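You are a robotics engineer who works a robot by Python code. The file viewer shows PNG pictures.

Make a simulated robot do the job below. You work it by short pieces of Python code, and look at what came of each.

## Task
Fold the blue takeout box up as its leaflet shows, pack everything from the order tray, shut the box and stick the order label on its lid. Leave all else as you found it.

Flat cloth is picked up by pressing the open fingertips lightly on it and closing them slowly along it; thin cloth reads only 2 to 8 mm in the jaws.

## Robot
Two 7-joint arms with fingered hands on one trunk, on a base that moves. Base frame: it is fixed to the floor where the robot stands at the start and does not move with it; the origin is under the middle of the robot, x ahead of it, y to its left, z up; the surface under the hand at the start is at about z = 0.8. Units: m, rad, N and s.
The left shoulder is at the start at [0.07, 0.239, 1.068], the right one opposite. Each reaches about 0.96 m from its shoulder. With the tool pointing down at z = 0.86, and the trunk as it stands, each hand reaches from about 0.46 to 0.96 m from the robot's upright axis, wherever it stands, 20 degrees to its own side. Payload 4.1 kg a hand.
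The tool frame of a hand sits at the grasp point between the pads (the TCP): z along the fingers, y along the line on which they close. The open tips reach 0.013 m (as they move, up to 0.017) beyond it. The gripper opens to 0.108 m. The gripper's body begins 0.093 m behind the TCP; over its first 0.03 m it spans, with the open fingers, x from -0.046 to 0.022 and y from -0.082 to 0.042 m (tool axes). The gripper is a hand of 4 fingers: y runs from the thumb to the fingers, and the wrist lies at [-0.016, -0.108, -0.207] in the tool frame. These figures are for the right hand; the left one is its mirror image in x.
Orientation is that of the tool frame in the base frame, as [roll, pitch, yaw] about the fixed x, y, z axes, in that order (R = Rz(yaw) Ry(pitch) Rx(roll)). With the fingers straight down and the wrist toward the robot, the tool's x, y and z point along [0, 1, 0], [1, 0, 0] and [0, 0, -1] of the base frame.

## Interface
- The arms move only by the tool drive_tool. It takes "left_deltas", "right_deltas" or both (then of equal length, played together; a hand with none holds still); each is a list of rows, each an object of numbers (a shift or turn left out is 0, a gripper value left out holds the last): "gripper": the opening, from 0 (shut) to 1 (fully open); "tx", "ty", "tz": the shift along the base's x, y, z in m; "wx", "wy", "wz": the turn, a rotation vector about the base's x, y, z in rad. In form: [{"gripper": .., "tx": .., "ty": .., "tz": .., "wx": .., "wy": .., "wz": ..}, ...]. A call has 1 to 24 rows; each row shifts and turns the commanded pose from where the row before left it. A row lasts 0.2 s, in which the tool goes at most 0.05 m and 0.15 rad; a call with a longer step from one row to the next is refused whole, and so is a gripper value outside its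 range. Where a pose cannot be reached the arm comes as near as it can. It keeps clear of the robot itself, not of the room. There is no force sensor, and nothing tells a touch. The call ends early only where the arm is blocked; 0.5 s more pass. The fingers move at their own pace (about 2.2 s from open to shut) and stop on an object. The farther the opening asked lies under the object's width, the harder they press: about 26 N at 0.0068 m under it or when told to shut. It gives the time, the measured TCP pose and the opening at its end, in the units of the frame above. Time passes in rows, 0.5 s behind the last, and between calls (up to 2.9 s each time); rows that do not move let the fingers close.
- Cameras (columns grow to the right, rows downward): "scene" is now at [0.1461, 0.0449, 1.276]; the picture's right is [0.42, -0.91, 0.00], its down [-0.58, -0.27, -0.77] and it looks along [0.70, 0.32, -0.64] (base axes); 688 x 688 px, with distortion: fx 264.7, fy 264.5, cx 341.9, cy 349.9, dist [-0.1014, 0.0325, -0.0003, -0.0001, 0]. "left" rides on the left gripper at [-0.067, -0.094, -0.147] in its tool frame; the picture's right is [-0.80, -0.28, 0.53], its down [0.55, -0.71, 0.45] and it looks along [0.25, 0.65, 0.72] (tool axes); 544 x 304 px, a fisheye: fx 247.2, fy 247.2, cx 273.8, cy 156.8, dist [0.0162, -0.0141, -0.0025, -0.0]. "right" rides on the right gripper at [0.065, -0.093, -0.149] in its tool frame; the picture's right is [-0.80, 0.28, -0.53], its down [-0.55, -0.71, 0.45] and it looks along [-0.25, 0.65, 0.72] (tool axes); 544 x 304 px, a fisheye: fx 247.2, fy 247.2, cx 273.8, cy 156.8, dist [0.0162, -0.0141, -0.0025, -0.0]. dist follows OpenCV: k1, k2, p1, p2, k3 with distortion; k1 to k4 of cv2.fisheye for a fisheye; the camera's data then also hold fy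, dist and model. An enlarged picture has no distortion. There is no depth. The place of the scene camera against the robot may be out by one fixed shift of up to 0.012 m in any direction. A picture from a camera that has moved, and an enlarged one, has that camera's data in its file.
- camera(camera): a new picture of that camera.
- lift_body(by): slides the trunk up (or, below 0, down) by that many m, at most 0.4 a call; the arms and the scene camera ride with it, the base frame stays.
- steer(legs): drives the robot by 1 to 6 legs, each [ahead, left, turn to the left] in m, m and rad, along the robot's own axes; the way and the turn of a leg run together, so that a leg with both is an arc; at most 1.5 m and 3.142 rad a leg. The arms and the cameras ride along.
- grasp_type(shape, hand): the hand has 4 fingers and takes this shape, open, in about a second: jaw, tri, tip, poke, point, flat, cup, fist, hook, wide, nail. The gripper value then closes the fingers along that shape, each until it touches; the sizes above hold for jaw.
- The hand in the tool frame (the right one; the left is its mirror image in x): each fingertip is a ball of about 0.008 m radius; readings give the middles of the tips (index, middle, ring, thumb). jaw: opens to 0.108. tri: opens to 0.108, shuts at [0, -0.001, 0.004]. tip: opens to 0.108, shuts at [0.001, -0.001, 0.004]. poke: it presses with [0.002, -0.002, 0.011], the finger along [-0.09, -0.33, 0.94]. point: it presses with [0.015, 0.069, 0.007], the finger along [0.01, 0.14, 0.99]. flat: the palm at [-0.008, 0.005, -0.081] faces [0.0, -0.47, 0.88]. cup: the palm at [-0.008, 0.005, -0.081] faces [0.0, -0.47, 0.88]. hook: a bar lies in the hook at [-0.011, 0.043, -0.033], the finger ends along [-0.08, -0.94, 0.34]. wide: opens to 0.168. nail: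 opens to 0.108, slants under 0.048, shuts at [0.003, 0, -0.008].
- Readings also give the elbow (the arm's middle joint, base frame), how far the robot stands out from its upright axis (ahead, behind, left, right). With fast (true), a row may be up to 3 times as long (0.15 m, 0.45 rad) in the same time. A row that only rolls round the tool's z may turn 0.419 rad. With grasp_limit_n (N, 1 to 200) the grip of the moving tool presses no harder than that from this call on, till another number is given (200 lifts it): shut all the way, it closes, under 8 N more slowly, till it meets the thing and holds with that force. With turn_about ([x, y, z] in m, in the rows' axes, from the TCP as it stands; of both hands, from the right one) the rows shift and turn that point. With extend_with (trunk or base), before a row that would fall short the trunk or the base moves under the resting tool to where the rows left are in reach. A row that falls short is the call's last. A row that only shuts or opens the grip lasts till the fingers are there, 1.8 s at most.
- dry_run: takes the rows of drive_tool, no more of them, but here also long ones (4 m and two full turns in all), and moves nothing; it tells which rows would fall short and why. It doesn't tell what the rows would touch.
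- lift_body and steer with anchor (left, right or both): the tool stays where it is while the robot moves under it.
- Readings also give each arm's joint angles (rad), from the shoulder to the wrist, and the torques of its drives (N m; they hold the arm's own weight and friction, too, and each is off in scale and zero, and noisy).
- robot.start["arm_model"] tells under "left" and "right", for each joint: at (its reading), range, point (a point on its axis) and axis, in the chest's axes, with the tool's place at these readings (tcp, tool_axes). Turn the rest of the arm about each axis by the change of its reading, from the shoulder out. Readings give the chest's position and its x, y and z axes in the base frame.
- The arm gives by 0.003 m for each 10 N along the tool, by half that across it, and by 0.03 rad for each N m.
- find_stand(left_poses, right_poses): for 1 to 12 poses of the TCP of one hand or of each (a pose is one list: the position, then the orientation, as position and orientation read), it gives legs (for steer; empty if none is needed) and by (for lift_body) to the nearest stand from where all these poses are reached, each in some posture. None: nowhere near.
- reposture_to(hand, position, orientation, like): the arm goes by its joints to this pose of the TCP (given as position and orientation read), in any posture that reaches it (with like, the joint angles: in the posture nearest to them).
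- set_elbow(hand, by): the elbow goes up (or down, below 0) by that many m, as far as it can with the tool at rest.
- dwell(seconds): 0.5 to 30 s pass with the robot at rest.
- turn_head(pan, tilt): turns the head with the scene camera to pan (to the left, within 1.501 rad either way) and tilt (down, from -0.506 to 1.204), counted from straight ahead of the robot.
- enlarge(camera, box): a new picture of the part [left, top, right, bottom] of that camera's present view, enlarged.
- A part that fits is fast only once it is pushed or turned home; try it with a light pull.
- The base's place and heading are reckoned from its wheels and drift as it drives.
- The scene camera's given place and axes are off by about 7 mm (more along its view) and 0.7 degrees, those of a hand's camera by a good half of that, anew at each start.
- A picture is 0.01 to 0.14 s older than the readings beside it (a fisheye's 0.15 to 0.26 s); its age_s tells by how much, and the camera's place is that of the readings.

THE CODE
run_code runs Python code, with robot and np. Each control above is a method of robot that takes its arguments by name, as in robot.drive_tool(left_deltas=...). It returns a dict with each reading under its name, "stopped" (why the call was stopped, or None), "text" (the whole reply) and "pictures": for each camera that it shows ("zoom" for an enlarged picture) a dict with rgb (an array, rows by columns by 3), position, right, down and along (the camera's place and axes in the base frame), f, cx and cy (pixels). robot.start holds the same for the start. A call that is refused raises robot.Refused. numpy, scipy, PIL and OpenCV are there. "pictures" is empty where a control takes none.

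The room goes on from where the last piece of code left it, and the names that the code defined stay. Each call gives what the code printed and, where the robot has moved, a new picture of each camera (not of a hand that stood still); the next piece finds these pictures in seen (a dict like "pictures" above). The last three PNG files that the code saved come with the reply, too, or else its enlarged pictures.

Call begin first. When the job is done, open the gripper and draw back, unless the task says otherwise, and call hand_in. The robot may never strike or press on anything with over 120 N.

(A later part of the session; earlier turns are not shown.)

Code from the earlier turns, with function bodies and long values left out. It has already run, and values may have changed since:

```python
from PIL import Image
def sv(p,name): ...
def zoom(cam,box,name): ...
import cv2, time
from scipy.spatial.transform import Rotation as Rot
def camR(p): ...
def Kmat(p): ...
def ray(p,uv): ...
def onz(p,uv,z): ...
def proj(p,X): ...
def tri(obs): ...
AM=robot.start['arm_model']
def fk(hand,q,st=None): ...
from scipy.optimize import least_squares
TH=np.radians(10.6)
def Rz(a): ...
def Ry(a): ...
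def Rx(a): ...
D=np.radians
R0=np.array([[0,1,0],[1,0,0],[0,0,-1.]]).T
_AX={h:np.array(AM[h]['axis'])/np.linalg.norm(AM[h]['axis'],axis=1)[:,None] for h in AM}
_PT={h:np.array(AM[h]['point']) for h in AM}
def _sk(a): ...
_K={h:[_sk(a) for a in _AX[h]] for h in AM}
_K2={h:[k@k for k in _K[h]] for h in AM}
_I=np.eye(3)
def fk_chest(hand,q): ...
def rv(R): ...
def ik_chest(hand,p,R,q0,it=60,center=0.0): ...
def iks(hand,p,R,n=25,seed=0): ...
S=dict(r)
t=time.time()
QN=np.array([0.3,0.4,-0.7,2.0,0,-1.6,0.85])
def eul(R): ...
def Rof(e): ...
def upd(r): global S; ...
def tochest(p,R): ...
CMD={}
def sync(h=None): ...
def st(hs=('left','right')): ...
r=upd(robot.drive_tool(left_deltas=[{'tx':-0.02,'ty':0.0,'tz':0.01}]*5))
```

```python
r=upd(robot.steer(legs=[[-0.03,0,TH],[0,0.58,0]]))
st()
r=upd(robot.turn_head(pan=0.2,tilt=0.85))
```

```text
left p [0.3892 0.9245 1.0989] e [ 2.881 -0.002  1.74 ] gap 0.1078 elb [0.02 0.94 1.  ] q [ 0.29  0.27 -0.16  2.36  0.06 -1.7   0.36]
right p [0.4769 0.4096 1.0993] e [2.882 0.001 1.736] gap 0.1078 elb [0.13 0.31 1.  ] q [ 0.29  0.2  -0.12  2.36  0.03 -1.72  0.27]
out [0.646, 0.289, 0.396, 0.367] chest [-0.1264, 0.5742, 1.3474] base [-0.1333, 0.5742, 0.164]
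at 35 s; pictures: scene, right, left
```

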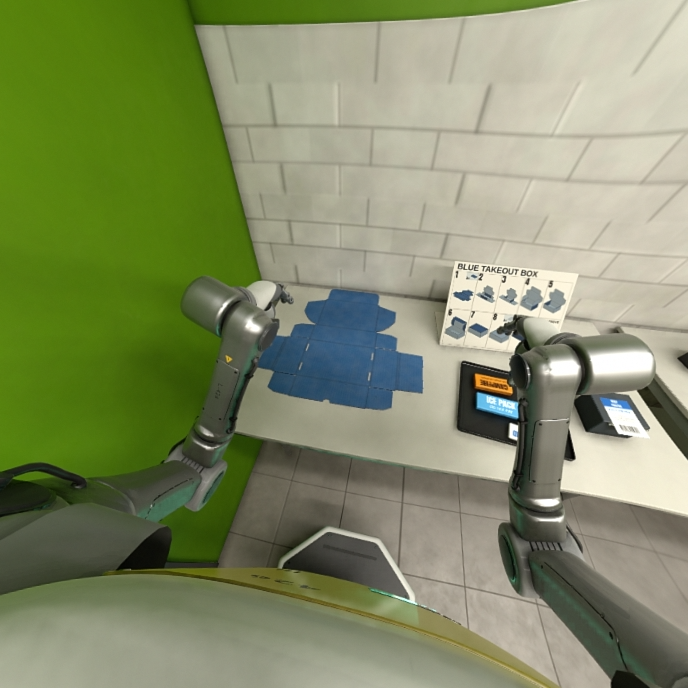

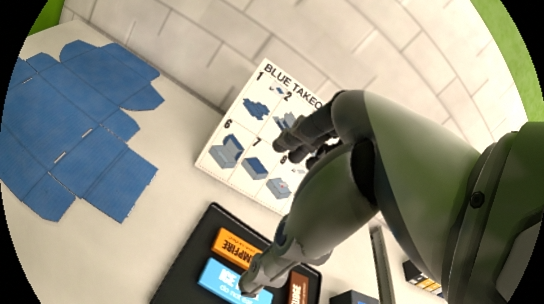

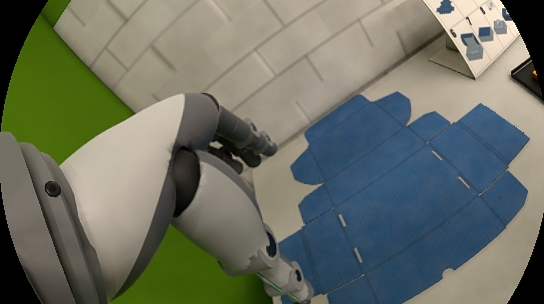

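```python
from PIL import ImageDraw
RT=Rz(TH)
def W(p): return np.array(p,float)@RT.T   # table -> base
def T(p): return np.array(p,float)@RT     # base -> table
def ortho(p,u0,u1,v0,v1,z,res=0.001,grid=0.05,name=None):
    us=np.arange(u1,u0,-res); vs=np.arange(v1,v0,-res)
    U,V=np.meshgrid(us,vs,indexing='ij')
    X=W(np.c_[U.ravel(),V.ravel(),np.full(U.size,z)])
    uv=proj(p,X).astype(np.float32)
    im=cv2.remap(p['rgb'],uv[:,0].reshape(U.shape),uv[:,1].reshape(U.shape),cv2.INTER_CUBIC)
    I=Image.fromarray(im); d=ImageDraw.Draw(I)
    if grid:
        for u in np.arange(np.ceil(u0/grid)*grid,u1,grid):
            y=(u1-u)/res; d.text((0,y-5),'%.2f'%u,fill=(255,0,0))
            for v in np.arange(np.ceil(v0/grid)*grid,v1,grid):
                x=(v1-v)/res; d.line([x-2,y,x+2,y],fill=(255,0,0)); d.line([x,y-2,x,y+2],fill=(255,0,0))
        for v in np.arange(np.ceil(v0/grid)*grid,v1,grid):
            d.text(((v1-v)/res-10,0),'%.2f'%v,fill=(255,0,0))
    if name: I.save(name)
    return I
_proj0=proj
def proj(p,X):
    if p.get('dist') is not None and 'fish' not in str(p.get('model','')):
        X=np.array(X,float).reshape(-1,3); c=(X-np.array(p['position']))@camR(p)
        x=c[:,0]/c[:,2]; y=c[:,1]/c[:,2]; k1,k2,p1,p2,k3=p['dist']; r2=x*x+y*y; s=1+k1*r2+k2*r2*r2+k3*r2**3
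        return np.c_[(x*s+2*p1*x*y+p2*(r2+2*x*x))*p['f']+p['cx'],(y*s+p1*(r2+2*y*y)+2*p2*x*y)*p.get('fy',p['f'])+p['cy']]
    return _proj0(p,X)
zs=zoom('scene',[245,255,435,445],'zs.png')
ortho(zs,0.35,1.2,0.38,1.15,0.803,name='o1.png')
ortho(seen['left'],0.35,1.2,0.38,1.15,0.803,name='o2.png')
```

```text
at 35 s; pictures: zs.png, o1.png, o2.png
```

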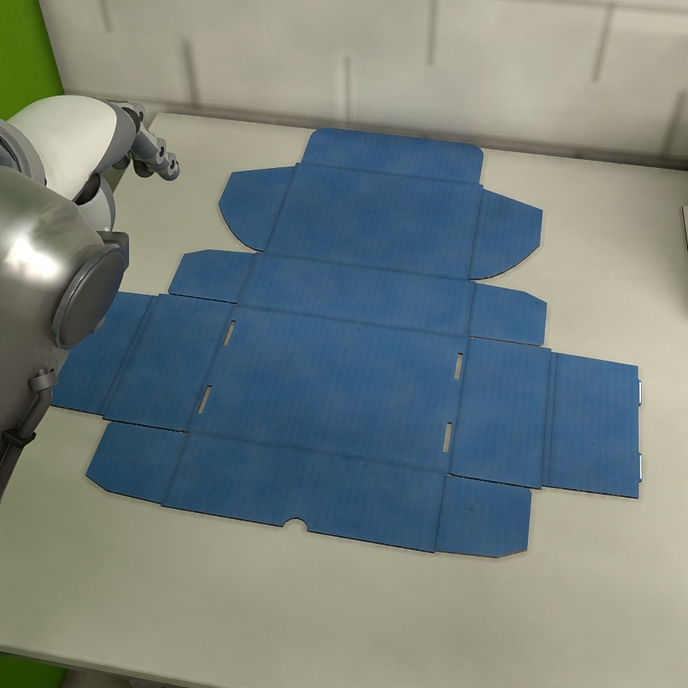

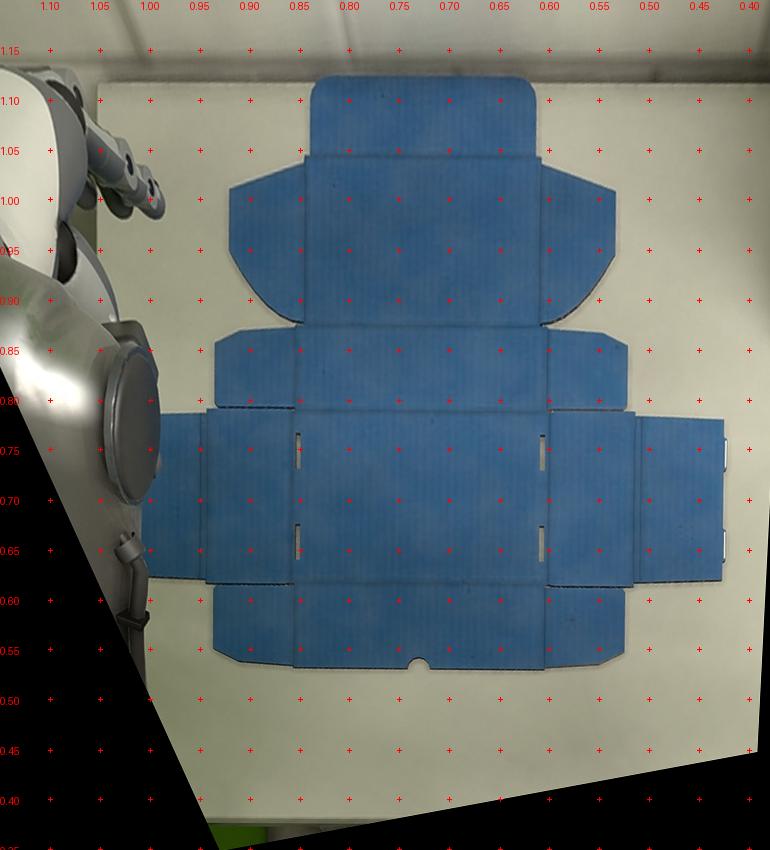

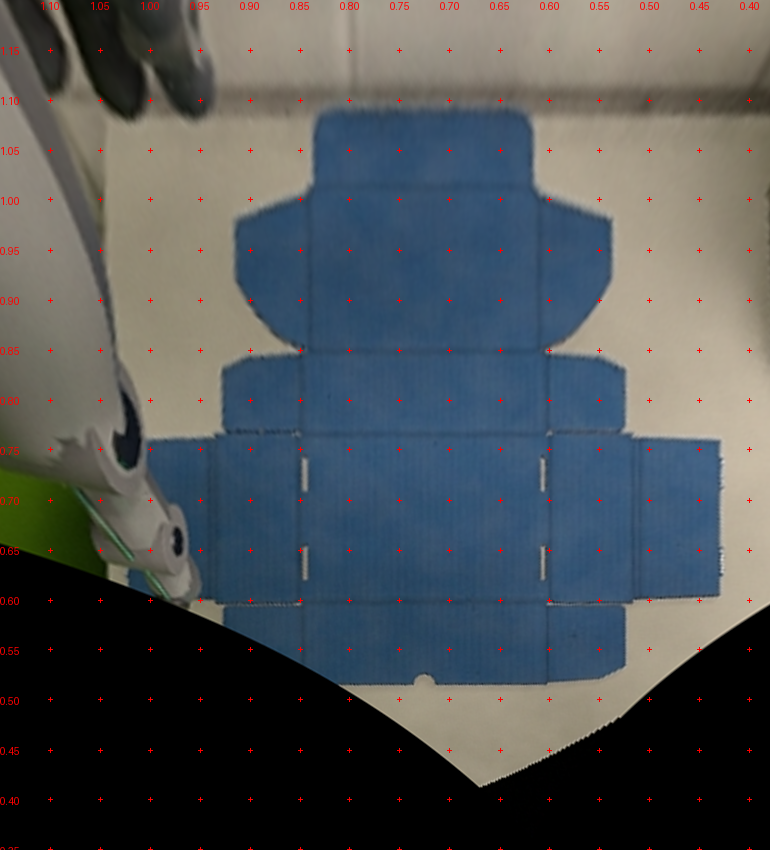

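```python
def pose(h):  # measured, table frame
    return T(S[h+'_position']), RT.T@Rof(S[h+'_orientation'])
CMD={}
def sync(h=None):
    for k in ([h] if h else ['left','right']): CMD[k]=pose(k)
sync()
GRIP={'left':1.0,'right':1.0}
def rvm(v): return cv2.Rodrigues(np.array(v,float))[0]
def ori(yaw=0,pitch=0,roll=0):
    # yaw: about z; pitch>0: fingers swing toward tool +y side (forward); roll>0: fingers swing to the left
    return Rz(D(yaw))@Rx(D(roll))@Ry(D(-pitch))@R0
WALLV=1.165; ZT=0.80
def simarm(h,poses,q=None):
    q=np.array(S[h+'_joint angles']) if q is None else q
    C=np.array(S['chest axes']).T; c=np.array(S['chest position']); rg=np.array(AM[h]['range'])
    worst=dict(err=0,maxv=-9,minz=9,mg=9,dq=0)
    for p,R in poses:
        qn,e1,e2=ik_chest(h,*tochest(W(p),RT@R),q)
        worst['dq']=max(worst['dq'],np.abs(qn-q).max()); q=qn
        pts=T(fk_chest(h,q)[2]@C.T+c)
        worst['err']=max(worst['err'],e1+0.1*e2); worst['maxv']=max(worst['maxv'],pts[3:,1].max())
        on=pts[3:][pts[3:,0]>0.30]
        if len(on): worst['minz']=min(worst['minz'],on[:,2].min())
        worst['mg']=min(worst['mg'],np.min(np.minimum(q-rg[:,0],rg[:,1]-q)))
    return q,{k:round(float(v),3) for k,v in worst.items()}
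def plan(L=None,Rr=None,v=0.03,w=0.12):
    # L,Rr: lists of waypoints (p,R[,grip]); None entries hold. Waypoint i of both hands is reached together.
    ways={'left':L,'right':Rr}; ways={k:(x if isinstance(x,list) else [x]) for k,x in ways.items() if x is not None}
    n=max(len(x) for x in ways.values()); cur={k:CMD[k] for k in ways}; out={k:[] for k in ways}
    for i in range(n):
        tg={};m=1
        for k,x in ways.items():
            wp=x[i] if i<len(x) and x[i] is not None else (None,None)
            p=cur[k][0] if wp[0] is None else np.array(wp[0],float); R=cur[k][1] if wp[1] is None else wp[1]
            g=wp[2] if len(wp)>2 else None
            tg[k]=(p,R,g,rv(R@cur[k][1].T))
            m=max(m,int(np.ceil(np.linalg.norm(p-cur[k][0])/v-1e-6)),int(np.ceil(np.linalg.norm(tg[k][3])/w-1e-6)))
        for k in ways:
            p,R,g,dr=tg[k]
            for j in range(1,m+1):
                out[k].append((cur[k][0]+(p-cur[k][0])*j/m,rvm(dr*j/m)@cur[k][1],g))
            cur[k]=(p,R)
    return out
def go(L=None,R=None,v=0.03,w=0.12,check=True,quiet=False,**kw):
    out=plan(L,R,v,w)
    if check:
        for k,x in out.items():
            q,wr=simarm(k,[(a,b) for a,b,_ in x])
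            if wr['err']>0.004 or wr['maxv']>WALLV-0.095 or wr['minz']<ZT+0.065:
                raise Exception('check failed %s %s q=%s'%(k,wr,q.round(2)))
    n=len(next(iter(out.values())))
    for a in range(0,n,24):
        args={}; new={}
        for k,x in out.items():
            rows=[]; cp,cR=CMD[k]
            for p,Rm,g in x[a:a+24]:
                dp=W(p-cp); dr=W(rv(Rm@cR.T))
                row=dict(tx=float(dp[0]),ty=float(dp[1]),tz=float(dp[2]),wx=float(dr[0]),wy=float(dr[1]),wz=float(dr[2]))
                if g is not None: row['gripper']=float(g); GRIP[k]=g
                rows.append(row); cp,cR=p,Rm
            args[k+'_deltas']=rows; new[k]=(cp,cR)
        r=upd(robot.drive_tool(**args,**kw)); CMD.update(new)
        short=[l for l in r['text'].split('\n') if 'short' in l or 'block' in l]
        if r.get('stopped') or short:
            print('!!',short); sync(); raise Exception('stopped: '+r['text'])
    if not quiet:
        for k in out:
            p,Rm=pose(k); print(k,'at',p,'err mm',((p-CMD[k][0])*1000).round(1),'deg',np.degrees(rv(Rm@CMD[k][1].T)).round(1),'gap',S[k+'_finger_gap'],'elb',T(S[k+'_elbow']).round(2))
    return r
print(pose('left'),pose('right'))
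CAL=[]
def snap(cam):
    r=robot.camera(camera=cam); upd(r); return r['pictures'][cam]
for p,o in [((0.60,0.85,1.05),(0,0,0)),((0.66,0.85,0.98),(0,-10,0)),((0.62,0.80,1.05),(-25,0,0)),((0.62,0.88,1.05),(25,10,-15)),((0.75,0.86,1.0),(0,-20,15)),((0.58,0.86,0.97),(10,20,0))]:
    go(L=(p,ori(*o))); robot.dwell(seconds=0.5); CAL.append(('left',snap('left')))
sv({'rgb':np.vstack([np.hstack([c[1]['rgb'] for c in CAL[i:i+2]]) for i in (0,2,4)])},'m.png')
```

```text
(array([0.5539, 0.8385, 1.0998]), array([[ 0.0168,  0.9661,  0.2576],
       [ 0.9999, -0.0165, -0.0034],
       [ 0.001 ,  0.2577, -0.9662]])) (array([0.5412, 0.3178, 1.0997]), array([[ 0.0198,  0.9663,  0.2566],
       [ 0.9998, -0.0186, -0.007 ],
       [-0.002 ,  0.2567, -0.9665]]))
left at [0.5979 0.8496 1.0497] err mm [-2.1 -0.4 -0.3] deg [-0.3  0.3  0.1] gap 0.1078 elb [0.24 0.91 1.03]
left at [0.6587 0.8499 0.9804] err mm [-1.3 -0.1  0.4] deg [-0.1  0.3 -0.2] gap 0.1078 elb [0.29 0.9  1.05]
left at [0.62   0.8    1.0495] err mm [ 0.  -0.  -0.5] deg [ 0.2 -0.  -0.3] gap 0.1078 elb [0.27 0.92 1.04]
left at [0.6201 0.8791 1.0506] err mm [ 0.1 -0.9  0.6] deg [0.  0.1 0.1] gap 0.1078 elb [0.21 0.9  1.  ]
left at [0.749  0.8594 0.9997] err mm [-1.  -0.6 -0.3] deg [0.3 0.4 0.1] gap 0.1078 elb [0.39 0.87 1.15]
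left at [0.5799 0.8584 0.9688] err mm [-0.1 -1.6 -1.2] deg [-0.1 -0.   0. ] gap 0.1078 elb [0.11 0.93 0.98]
at 47 s; pictures: scene, left, m.png
```

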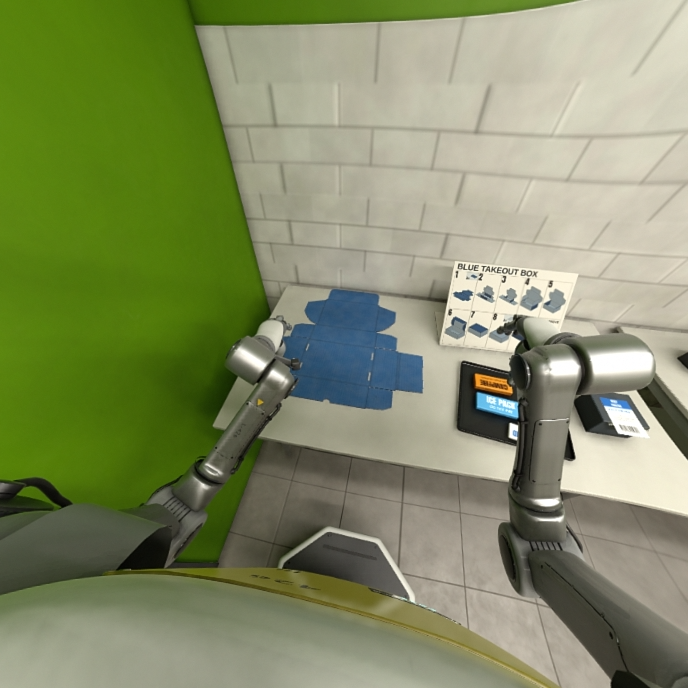

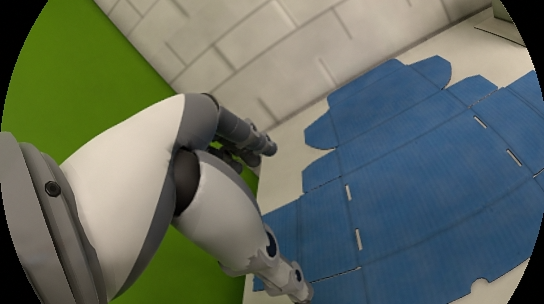

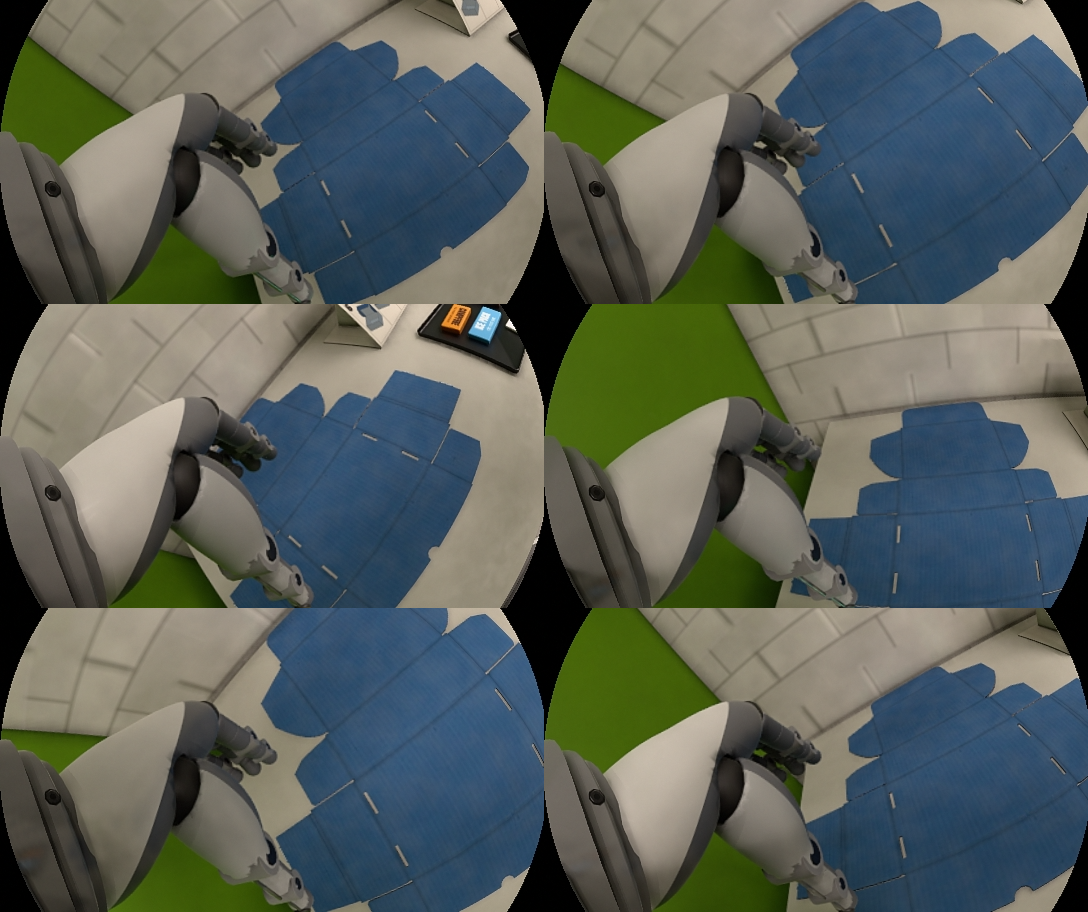

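```python
go(L=((0.52,0.96,1.05),ori(15,10,0)))
for p,o in [((0.60,0.58,1.05),(0,0,0)),((0.66,0.60,0.98),(0,-10,0)),((0.62,0.62,1.05),(25,0,0)),((0.62,0.58,1.05),(-25,10,15)),((0.75,0.60,1.0),(0,-20,-15)),((0.58,0.60,0.97),(-10,20,0))]:
    go(R=(p,ori(*o)),quiet=True); robot.dwell(seconds=0.5); CAL.append(('right',snap('right')))
go(R=((0.55,0.33,1.08),ori(0,10,0)))
for pan,tilt in [(0.2,0.85),(0.0,0.7),(0.45,1.0)]:
    upd(robot.turn_head(pan=pan,tilt=tilt)); c=snap('scene')
    uv=proj(c,W([[0.52,0.42,0.8],[0.52,1.05,0.8],[1.13,0.42,0.8],[1.13,1.05,0.8]])); lo=uv.min(0); hi=uv.max(0); ce=(lo+hi)/2; hs=(hi-lo).max()/2
    CAL.append(('scene',robot.enlarge(camera='scene',box=[int(ce[0]-hs),int(ce[1]-hs),int(ce[0]+hs),int(ce[1]+hs)])['pictures']['zoom']))
upd(robot.turn_head(pan=0.2,tilt=0.85))
sv({'rgb':np.vstack([np.hstack([c[1]['rgb'] for c in CAL[i:i+2]]) for i in (6,8,10)])},'m.png')
ortho(CAL[-3][1],0.48,1.15,0.38,1.08,0.803,name='o1.png',grid=0)
```

```text
left at [0.5205 0.9581 1.0477] err mm [ 0.5 -1.9 -2.3] deg [ 0.2  0.2 -0.1] gap 0.1078 elb [0.13 1.   1.01]
right at [0.5512 0.3297 1.0817] err mm [ 1.2 -0.3  1.7] deg [-0.2 -0.2  0.1] gap 0.1078 elb [0.29 0.05 1.45]
at 72 s; pictures: scene, right, left, m.png, o1.png
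```

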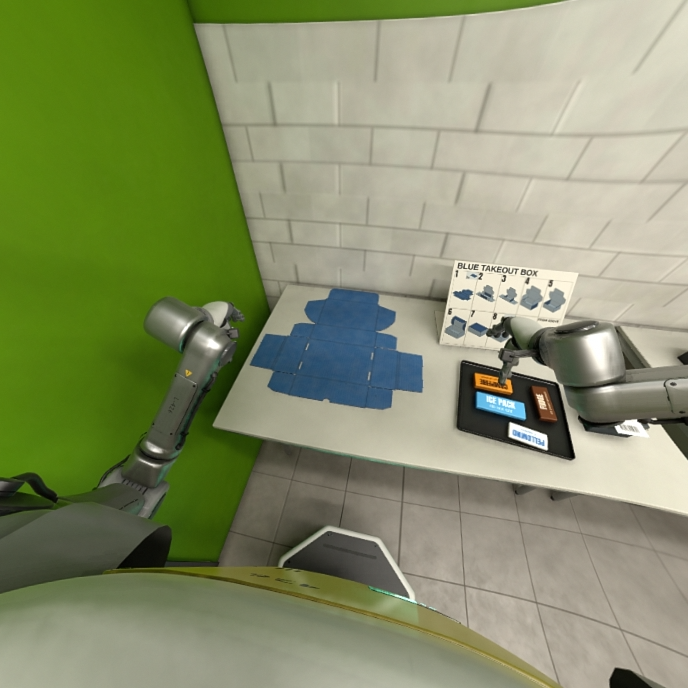

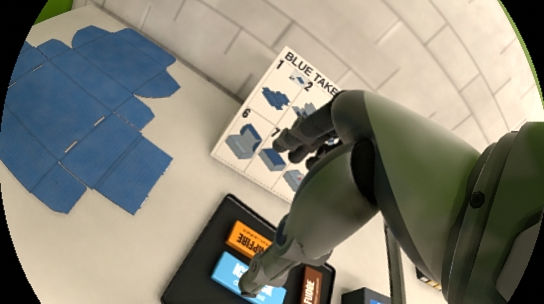

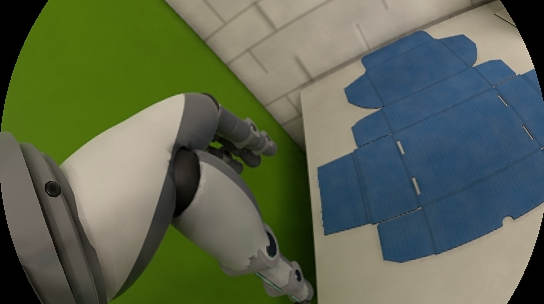

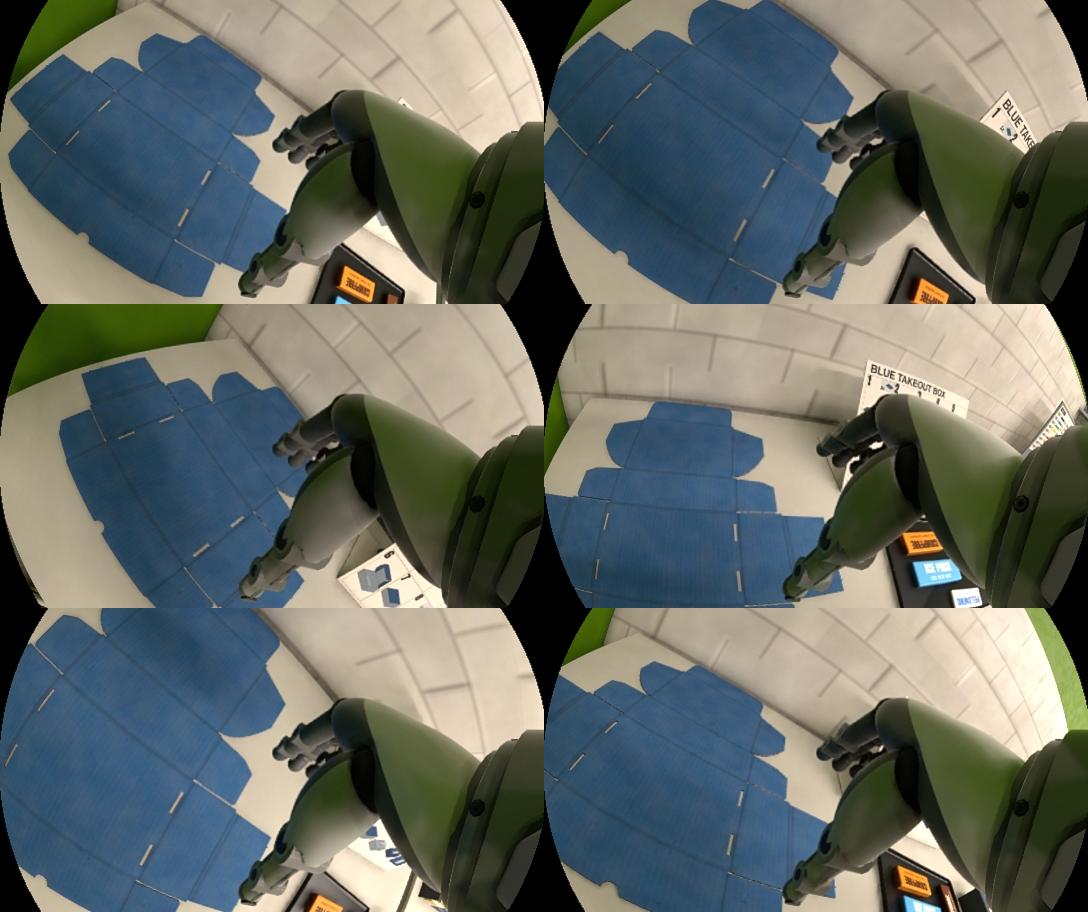

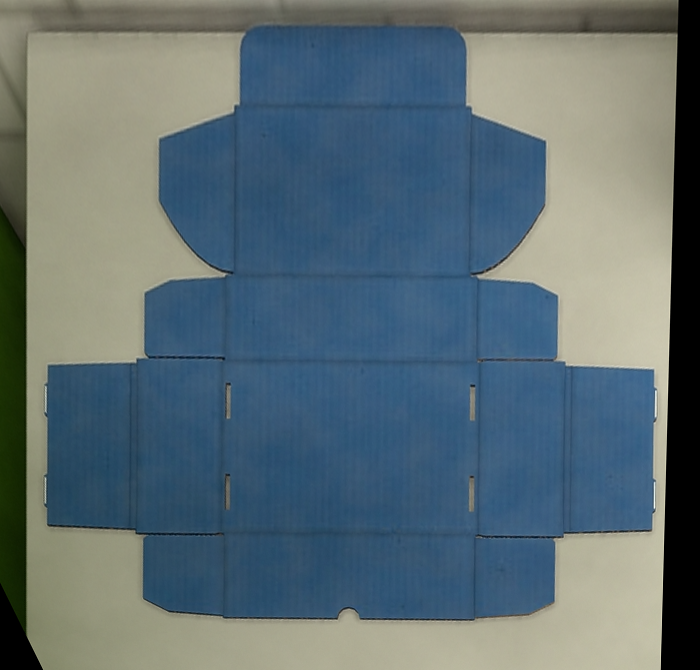

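```python
st()
U0,U1,V0,V1=0.45,1.18,0.35,1.11
def blue(im):
    im=np.asarray(im).astype(np.float32); return (im[...,2]-im[...,0])/(im.sum(-1)+30)
tpl=np.array(ortho(CAL[-3][1],U0,U1,V0,V1,0.803,grid=0))
off=np.array([30,30])
feats=np.array([(228,401),(227,492),(472,403),(472,494),(347,611),(160,140),(545,141),(48,366),(48,525),(654,370),(652,531),(146,292),(556,296),(144,600),(554,603),(233,273),(473,274),(240,110),(468,110),(143,535),(556,538),(146,358),(557,360),(245,32),(461,32)])+off
def px2T(xy,z=0.803): xy=np.atleast_2d(xy); return np.c_[U1-xy[:,1]*0.001,V1-xy[:,0]*0.001,np.full(len(xy),z)]
OBS=[]
tb=cv2.GaussianBlur(blue(tpl),(0,0),1.5)
for ci,(cam,p) in enumerate(CAL):
    o=np.array(ortho(p,U0,U1,V0,V1,0.803,grid=0)); ob=cv2.GaussianBlur(blue(o),(0,0),1.0)
    ob=np.pad(ob,60,mode='edge'); n=0
    for fi,(x,y) in enumerate(feats):
        h=22; s=38 if cam!='scene' else 15
        t_=tb[y-h:y+h+1,x-h:x+h+1]; a_=ob[y+60-h-s:y+60+h+s+1,x+60-h-s:x+60+h+s+1]
        m=cv2.matchTemplate(a_,t_,cv2.TM_CCOEFF_NORMED); _,mx,_,(i,j)=cv2.minMaxLoc(m)
        if mx<(0.8 if fi<4 else 0.95) or i in(0,2*s) or j in (0,2*s): continue
        dx=0.5*(m[j,i-1]-m[j,i+1])/(m[j,i-1]-2*m[j,i]+m[j,i+1]); dy=0.5*(m[j-1,i]-m[j+1,i])/(m[j-1,i]-2*m[j,i]+m[j+1,i])
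        X=W(px2T([x+i+dx-s,y+j+dy-s])); uv=proj(p,X)[0]
        H,Wd=p['rgb'].shape[:2]
        if not(8<uv[0]<Wd-8 and 8<uv[1]<H-8): continue
        OBS.append((ci,fi,ray(p,uv)[0]@camR(p))); n+=1
    print(cam,n,end='; ')
cams=['left','right','scene']
def unpack(x): return {c:x[6*i:6*i+6] for i,c in enumerate(cams)},x[18],x[19:].reshape(-1,2)
def res(x):
    E,z,F=unpack(x); out=[]; Xs=W(np.c_[F,np.full(len(F),z)])
    pre=[(np.array(p['position'])+camR(p)@E[c][:3],camR(p)@rvm(E[c][3:])) for c,p in CAL]
    for ci,fi,d in OBS:
        o,Rc=pre[ci]; v=(Xs[fi]-o)@Rc; v/=np.linalg.norm(v); out.append((v-d)/0.003)
    pri=[np.r_[E[c][:3]/(0.004 if c!='scene' else 0.01),E[c][3:]/(0.007 if c!='scene' else 0.012)] for c in cams]
    return np.r_[np.ravel(out),np.ravel(pri),(F-px2T(feats)[:,:2]).ravel()/0.1]
x0=np.r_[np.zeros(18),0.803,px2T(feats)[:,:2].ravel()]
sol=least_squares(res,x0,loss='soft_l1'); E,z,F=unpack(sol.x)
print();print(E,z); rr=res(sol.x)[:3*len(OBS)].reshape(-1,3); print(np.median(np.linalg.norm(rr,axis=1)),np.sum(np.linalg.norm(rr,axis=1)>3),len(OBS))
print(F)
```

```text
left p [0.3366 1.0367 1.048 ] e [ 2.97  -0.003  2.016] gap 0.1078 elb [-0.06  1.01  1.01] q [ 0.1   0.48 -0.07  2.32  0.11 -1.63  0.58]
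right p [0.4811 0.4254 1.0816] e [2.963 0.003 1.755] gap 0.1078 elb [0.28 0.11 1.45] q [ 1.59  1.3  -2.17  2.34  0.17 -0.99  2.04]
out [0.656, 0.289, 0.489, 0.613] chest [-0.126, 0.5754, 1.3476] base [-0.1333, 0.5741, 0.164]
left 21; left 15; left 16; left 18; left 12; left 17; right 21; right 16; right 18; right 17; right 12; right 17; scene 25; scene 25; scene 25; 
{'left': array([-0.005 , -0.0004,  0.0053, -0.0004,  0.0037, -0.0022]), 'right': array([ 0.0001,  0.0035, -0.0015,  0.0033,  0.0063, -0.0037]), 'scene': array([ 0.0062,  0.0059,  0.0103, -0.0088, -0.0111, -0.0058])} 0.8006601617545847
0.2893077888552751 1 275
[[0.7306 0.8507]
 [0.6419 0.8508]
 [0.7311 0.6113]
 [0.6421 0.6103]
 [0.5271 0.7314]
 [0.9828 0.9191]
 [0.9854 0.5433]
 [0.7628 1.0273]
 [0.6086 1.0266]
 [0.7645 0.4334]
 [0.6077 0.4334]
 [0.8356 0.9317]
 [0.8352 0.5308]
 [0.5358 0.9315]
 [0.5363 0.5286]
 [0.8552 0.8459]
 [0.8562 0.6128]
 [1.0128 0.8413]
 [1.015  0.6194]
 [0.5994 0.9324]
 [0.6007 0.5272]
 [0.7714 0.9312]
 [0.7735 0.5289]
 [1.0884 0.837 ]
 [1.0906 0.6267]]
at 72 s; pictures: none, as the robot has not moved
```

```python
ECAL=E
def fix(cam,p):
    if p.get('fixed'): return p
    q=dict(p); Rc=camR(p); q['position']=np.array(p['position'])+Rc@ECAL[cam][:3]; Rn=Rc@rvm(ECAL[cam][3:])
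    q['right'],q['down'],q['along']=Rn.T; q['fixed']=True; q['cam']=cam; return q
def snap(cam):
    r=robot.camera(camera=cam); return fix(cam,r['pictures'][cam])
def zoom(cam,box,name=None):
    p=fix(cam,robot.enlarge(camera=cam,box=[int(round(b)) for b in box])['pictures']['zoom'])
    if name: sv(p,name)
    return p
def look(cam,X,size,name=None):
    # enlarge around table-frame point X, size = width in m at that point
    c=snap(cam); uv=proj(c,W(X))[0]; d=np.linalg.norm(W(X)-c['position']); hs=size/2/d*c['f']; H,Wd=c['rgb'].shape[:2]
    hv=hs if cam=='scene' else hs*0.75
    return zoom(cam,[max(0,uv[0]-hs),max(0,uv[1]-hv),min(Wd,uv[0]+hs),min(H,uv[1]+hv)],name)
def oz(p,uv,z): return T(onz(p,uv,z))
def pj(p,X): return proj(p,W(X))
a=look('scene',[0.66,0.52,0.8],0.33,'a.png')
ortho(a,0.50,0.88,0.40,0.75,0.801,res=0.0005,grid=0.02,name='o1.png')
b=look('left',[0.6,0.95,0.8],0.2,'b.png')
```

```text
at 72 s; pictures: a.png, o1.png, b.png
```

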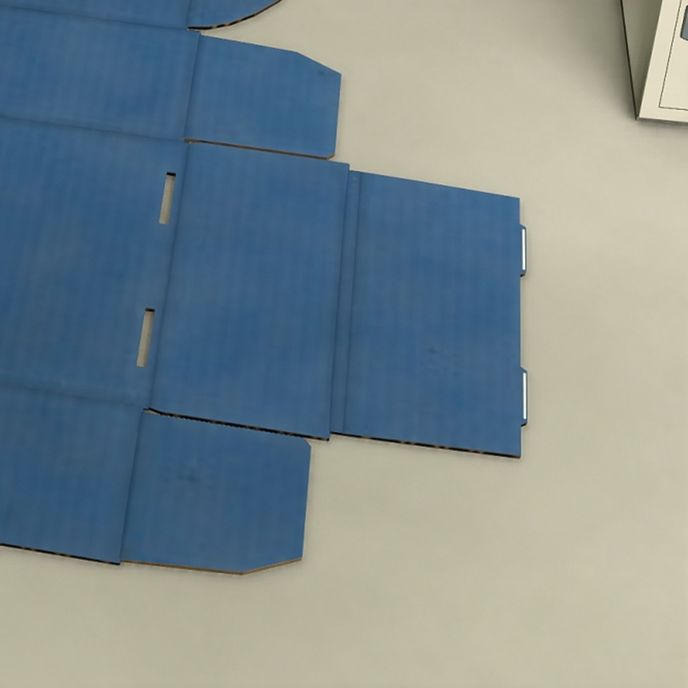

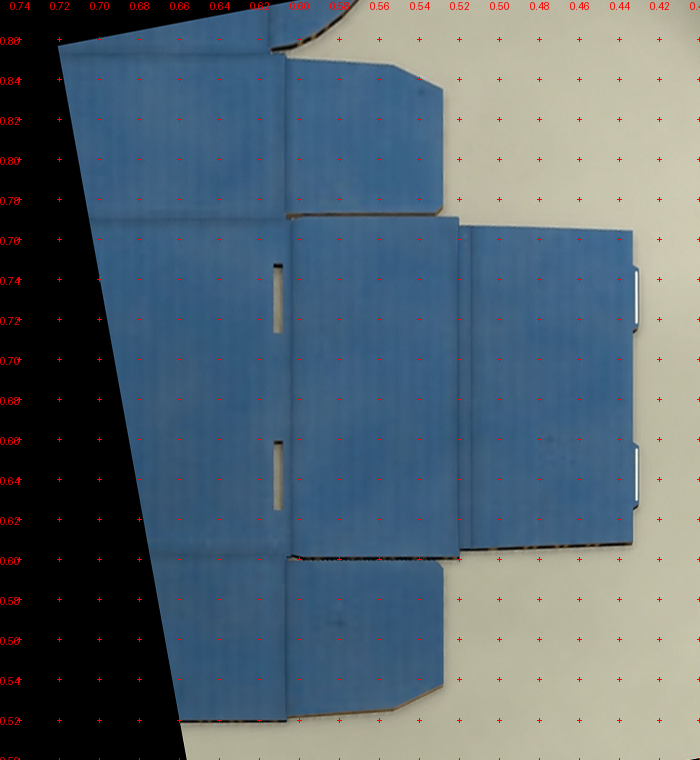

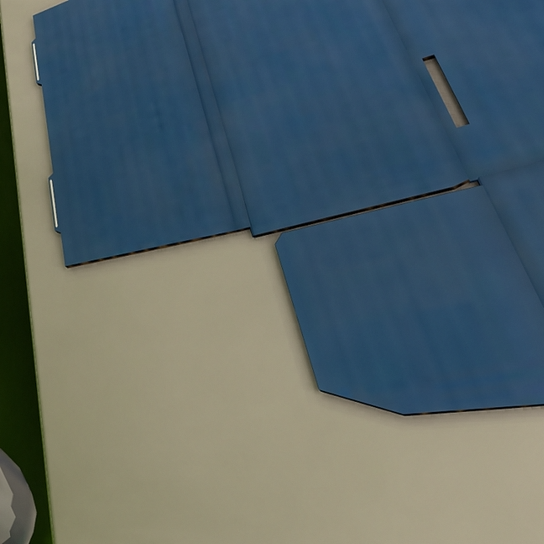

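```python
upd(robot.set_elbow(hand='right',by=-0.4)); st(['right'])
go(R=((0.62,0.42,1.15),ori(60,30,0)))
st(['right'])
```

```text
right p [0.4811 0.4243 1.0793] e [2.971 0.    1.757] gap 0.1078 elb [0.16 0.2  1.04] q [ 0.33  0.55 -0.35  2.32  0.23 -1.66  0.67]
out [0.656, 0.289, 0.489, 0.498] chest [-0.1275, 0.5762, 1.3487] base [-0.1333, 0.5741, 0.164]
right at [0.6206 0.4195 1.1501] err mm [ 0.6 -0.5  0.1] deg [-0.2 -0.2  0.3] gap 0.1078 elb [0.25 0.12 1.12]
right p [0.5328 0.5265 1.1501] e [2.62  0.005 2.808] gap 0.1078 elb [0.22 0.16 1.12] q [ 0.52  0.71 -0.21  2.01  1.37 -1.07 -0.32]
out [0.707, 0.289, 0.488, 0.548] chest [-0.1255, 0.5742, 1.3487] base [-0.1333, 0.5741, 0.164]
at 77 s; pictures: scene, right
```

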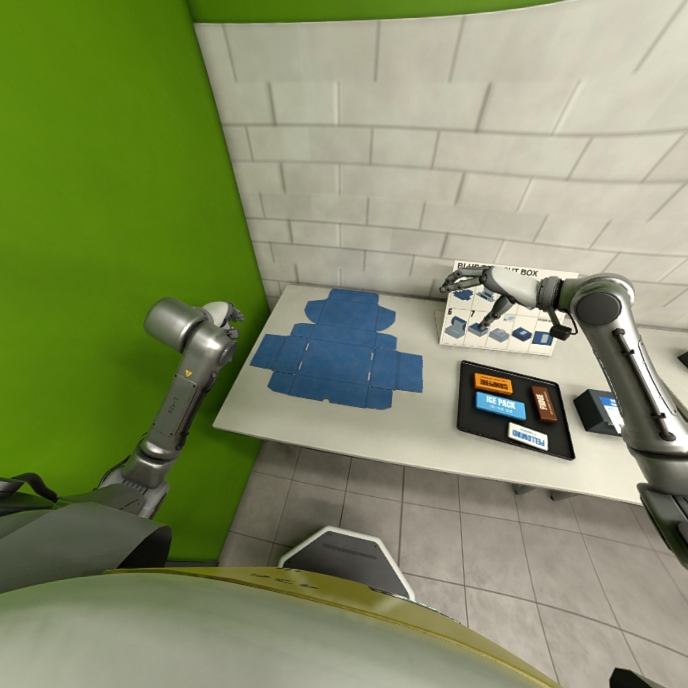

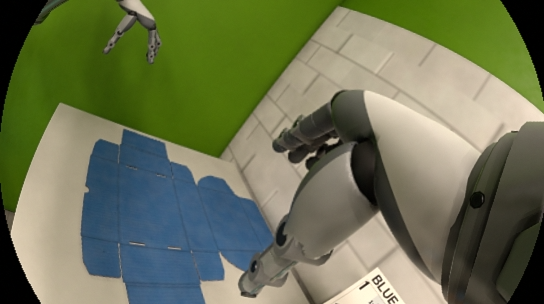

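```python
c=snap('scene'); co=T(c['position']); print(co)
p=np.array([0.62,0.47,1.2]); x=(co-p)/np.linalg.norm(co-p); x=x+np.array([0,0,-0.15]); x/=np.linalg.norm(x)
y=np.array([0,1,0.3]); y-=x*(x@y); y/=np.linalg.norm(y); Rs=np.array([x,y,np.cross(x,y)]).T
print(Rs)
print(simarm('right',[(a,b) for a,b,_ in plan(None,(p,Rs))['right']]))
go(R=(p,Rs))
def handview(h='right',res=0.0006,y0=-0.13,y1=0.14,z0=-0.2,z1=0.03):
    p,Rm=pose(h); zc=look('scene',p+Rm@[0,0,-0.08],0.36)
    ys=np.arange(y1,y0,-res); zs=np.arange(z0,z1,res); Z,Y=np.meshgrid(zs,ys,indexing='ij')
    X=p+np.c_[np.zeros(Y.size),Y.ravel(),Z.ravel()]@Rm.T
    uv=pj(zc,X).astype(np.float32)
    I=Image.fromarray(cv2.remap(zc['rgb'],uv[:,0].reshape(Y.shape),uv[:,1].reshape(Y.shape),cv2.INTER_CUBIC)); d=ImageDraw.Draw(I)
    for yy in np.arange(-0.12,0.14,0.02):
        d.text(((y1-yy)/res-8,0),'%d'%round(yy*1000),fill=(255,0,0))
        for zz in np.arange(-0.18,0.03,0.02):
            a,b=(y1-yy)/res,(zz-z0)/res; d.line([a-1,b,a+1,b],fill=(255,0,0)); d.line([a,b-1,a,b+1],fill=(255,0,0))
    for zz in np.arange(-0.18,0.03,0.02): d.text((0,(zz-z0)/res-5),'%d'%round(zz*1000),fill=(255,0,0))
    for t_ in S[h+'_fingertips']:
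        uv=t_; a,b=(y1-t_[1])/res,(t_[2]-z0)/res; d.ellipse([a-2,b-2,a+2,b+2],outline=(0,255,0))
    return I
def shape(h,s):
    upd(robot.grasp_type(shape=s,hand=h)); GRIP[h]=1.0
def grip(h,g,**kw):
    r=upd(robot.drive_tool(**{h+'_deltas':[{'gripper':float(g)}]},**kw)); GRIP[h]=g; return r
ims=[]
for s,g in [('jaw',1),('jaw',0.0),('point',None),('poke',None),('flat',None),('hook',None),('nail',0.3),('nail',0.0)]:
    if S['right_shape']!=s: shape('right',s)
    if g is not None: grip('right',g); upd(robot.dwell(seconds=0.6))
    I=handview(); ImageDraw.Draw(I).text((30,20),s+str(g),fill=(0,0,255)); ims.append(np.array(I)); print(s,g,S['right_finger_gap'],S['right_fingertips'])
Image.fromarray(np.vstack([np.hstack(ims[0:2]),np.hstack(ims[2:4])])).save('h1.png')
Image.fromarray(np.vstack([np.hstack(ims[4:6]),np.hstack(ims[6:8])])).save('h2.png')
```

```text
[0.126  0.5982 1.5292]
[[-0.8771  0.3167 -0.3611]
 [ 0.2277  0.9361  0.268 ]
 [ 0.4229  0.1528 -0.8932]]
(array([ 1.012 ,  0.6423, -0.3994,  1.5021,  1.7896, -1.5758, -0.2356]), {'err': 0.0, 'maxv': 0.352, 'minz': 1.156, 'mg': 0.431, 'dq': 0.108})
right at [0.6208 0.4689 1.1988] err mm [ 0.8 -1.1 -1.2] deg [-0.2  0.   0.2] gap 0.1078 elb [0.38 0.18 1.24]
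jaw 1 0.1078 [[0.0086, 0.0606, 0.0039], [-0.0103, 0.0619, 0.0047], [-0.0282, 0.0619, 0.0006], [-0.0072, -0.0604, 0.0028]]
jaw 0.0 0.0004 [[0.0109, 0.0046, 0.0057], [-0.0109, -0.004, -0.0004], [-0.0268, 0.0043, -0.0004], [0.0032, 0.001, 0.0006]]
point None 0.0004 [[0.0153, 0.0687, 0.0004], [-0.0106, -0.0081, -0.0554], [-0.0274, -0.0093, -0.065], [0.0107, 0.0362, -0.0302]]
poke None 0.0004 [[-0.0022, 0.0414, 0.0071], [-0.0094, -0.0031, -0.0452], [-0.0269, -0.008, -0.056], [0.009, 0.0297, -0.0127]]
flat None 0.0004 [[0.0124, 0.1013, -0.0219], [-0.0117, 0.1115, -0.0177], [-0.0351, 0.0997, -0.0202], [0.0133, 0.0521, -0.0276]]
hook None 0.0399 [[0.009, 0.0535, -0.0117], [-0.0115, 0.0429, -0.0091], [-0.0312, 0.0362, -0.0149], [0.0125, 0.0477, -0.0242]]
nail 0.3 0.0323 [[0.0006, 0.0242, -0.0072], [-0.0099, -0.0041, -0.051], [-0.027, -0.0072, -0.0589], [-0.0006, -0.0254, -0.0085]]
nail 0.0 0.0001 [[0.0036, 0.0049, -0.0082], [-0.009, -0.0038, -0.0592], [-0.027, -0.0059, -0.0684], [0.0028, -0.0052, -0.0094]]
at 96 s; pictures: scene, right, h1.png, h2.png
```

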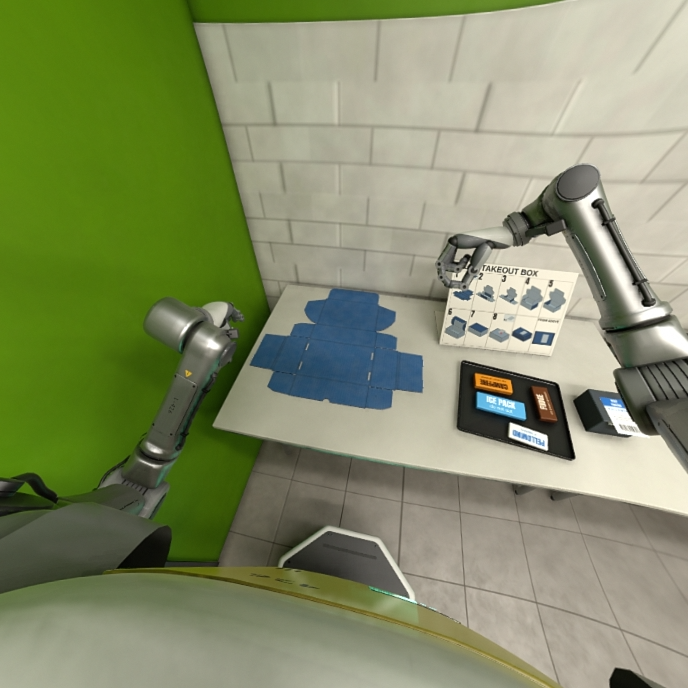

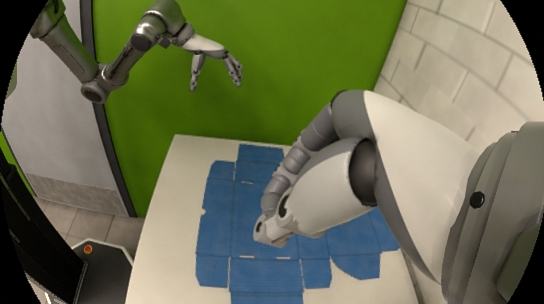

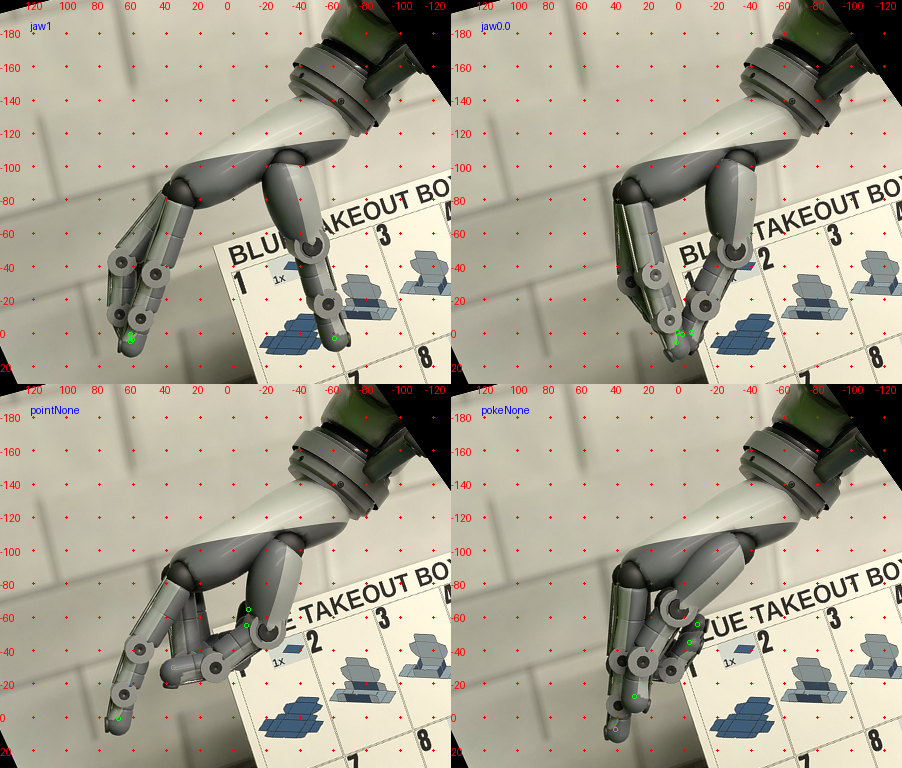

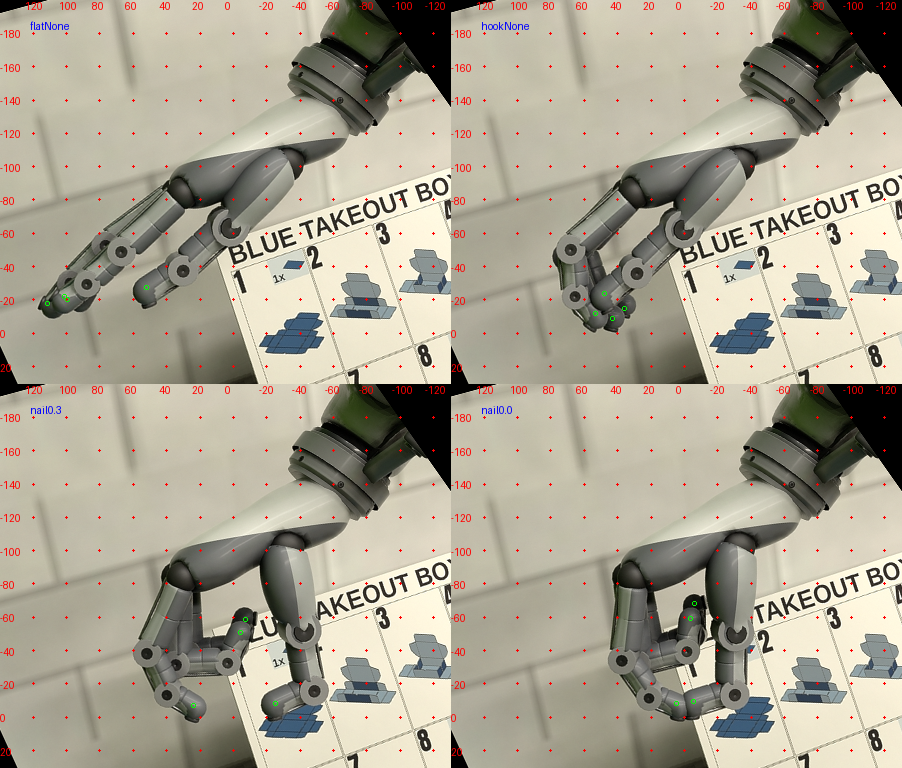

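```python
def tips(h):
    p,Rm=pose(h); return p+np.array(S[h+'_fingertips'])@Rm.T
shape('right','jaw')
go(R=((0.60,0.36,1.05),ori(10,10,0)))
go(L=((0.686,0.80,0.90),ori(0,0,0)))
go(L=((0.686,0.80,0.825),ori(0,0,0)))
for z in (0.819,0.816,0.814,0.812,0.810,0.808):
    go(L=((0.686,0.80,z),None),quiet=True)
    print(z,pose('left')[0],tips('left')[:,2],np.array(S['left_fingertips'])[:,2],S['left_joint torques'])
```

```text
right at [0.6008 0.3588 1.0503] err mm [ 0.8 -1.2  0.3] deg [-0.   0.3 -0. ] gap 0.1047 elb [0.22 0.11 1.1 ]
left at [0.6851 0.7983 0.8999] err mm [-0.9 -1.7 -0.1] deg [0.2 0.  0.2] gap 0.1078 elb [0.26 0.91 1.03]
left at [0.6824 0.8001 0.8249] err mm [-3.6  0.1 -0.1] deg [0.2 0.  0.2] gap 0.1078 elb [0.24 0.9  1.02]
0.819 [0.6847 0.8002 0.8195] [0.8146 0.8159 0.8195 0.8177] [0.005  0.0037 0.0002 0.0017] [23.82, 3.65, 3.71, 6.02, -1.56, 0.39, 0.19]
0.816 [0.6838 0.7984 0.8168] [0.8119 0.8132 0.8168 0.815 ] [0.005  0.0037 0.0002 0.0017] [22.95, 3.76, 3.29, 6.26, -1.62, 0.42, 0.15]
0.814 [0.6854 0.7988 0.8154] [0.8106 0.812  0.8156 0.8135] [0.005  0.0037 0.0002 0.0017] [21.6, 3.04, 2.96, 5.67, -1.19, 0.27, 0.13]
0.812 [0.6848 0.798  0.8143] [0.8099 0.8108 0.8148 0.812 ] [0.005  0.0041 0.0002 0.0017] [19.88, 2.98, 2.54, 4.75, -0.86, 0.07, 0.16]
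0.81 [0.6849 0.7979 0.8144] [0.8104 0.8114 0.8154 0.8117] [0.005  0.0041 0.0002 0.0017] [18.65, 2.19, 1.71, 3.48, 0.03, -0.01, 0.09]
0.808 [0.6855 0.799  0.8143] [0.8104 0.8115 0.8156 0.8115] [0.005  0.0041 0.0002 0.0017] [16.73, 1.12, 1.26, 3.13, 0.4, -0.15, 0.13]
at 107 s; pictures: scene, right, left
```

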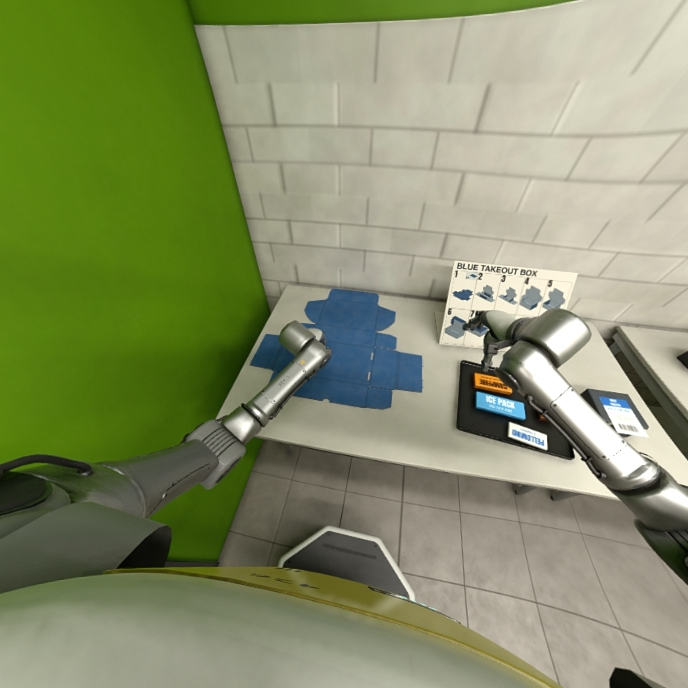

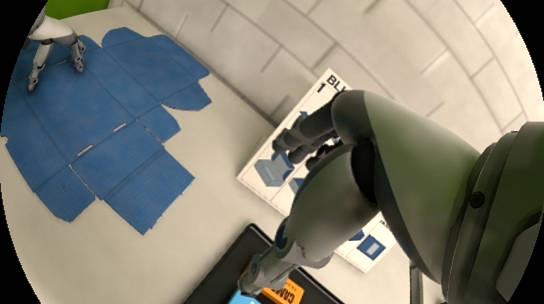

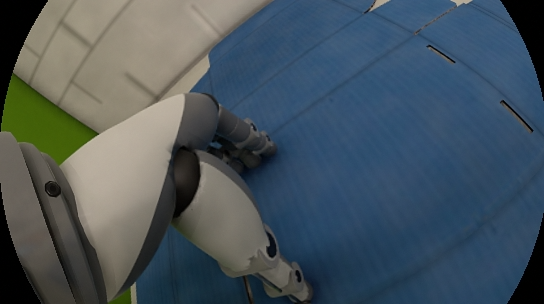

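```python
ZT=0.800
go(L=((0.686,0.80,0.812),None))
go(L=((0.606,0.75,0.812),None),v=0.012)
c=snap('scene')
ortho(look('scene',[0.7,0.68,0.8],0.8),0.35,1.15,0.28,1.08,0.802,name='o1.png')
```

```text
left at [0.6852 0.7993 0.8148] err mm [-0.8 -0.7  2.8] deg [ 0.4 -0.8  0. ] gap 0.1057 elb [0.24 0.89 1.02]
left at [0.6059 0.7474 0.8139] err mm [-0.1 -2.6  1.9] deg [ 0.3 -0.8  0.1] gap 0.1055 elb [0.18 0.89 0.99]
at 110 s; pictures: scene, left, o1.png
```

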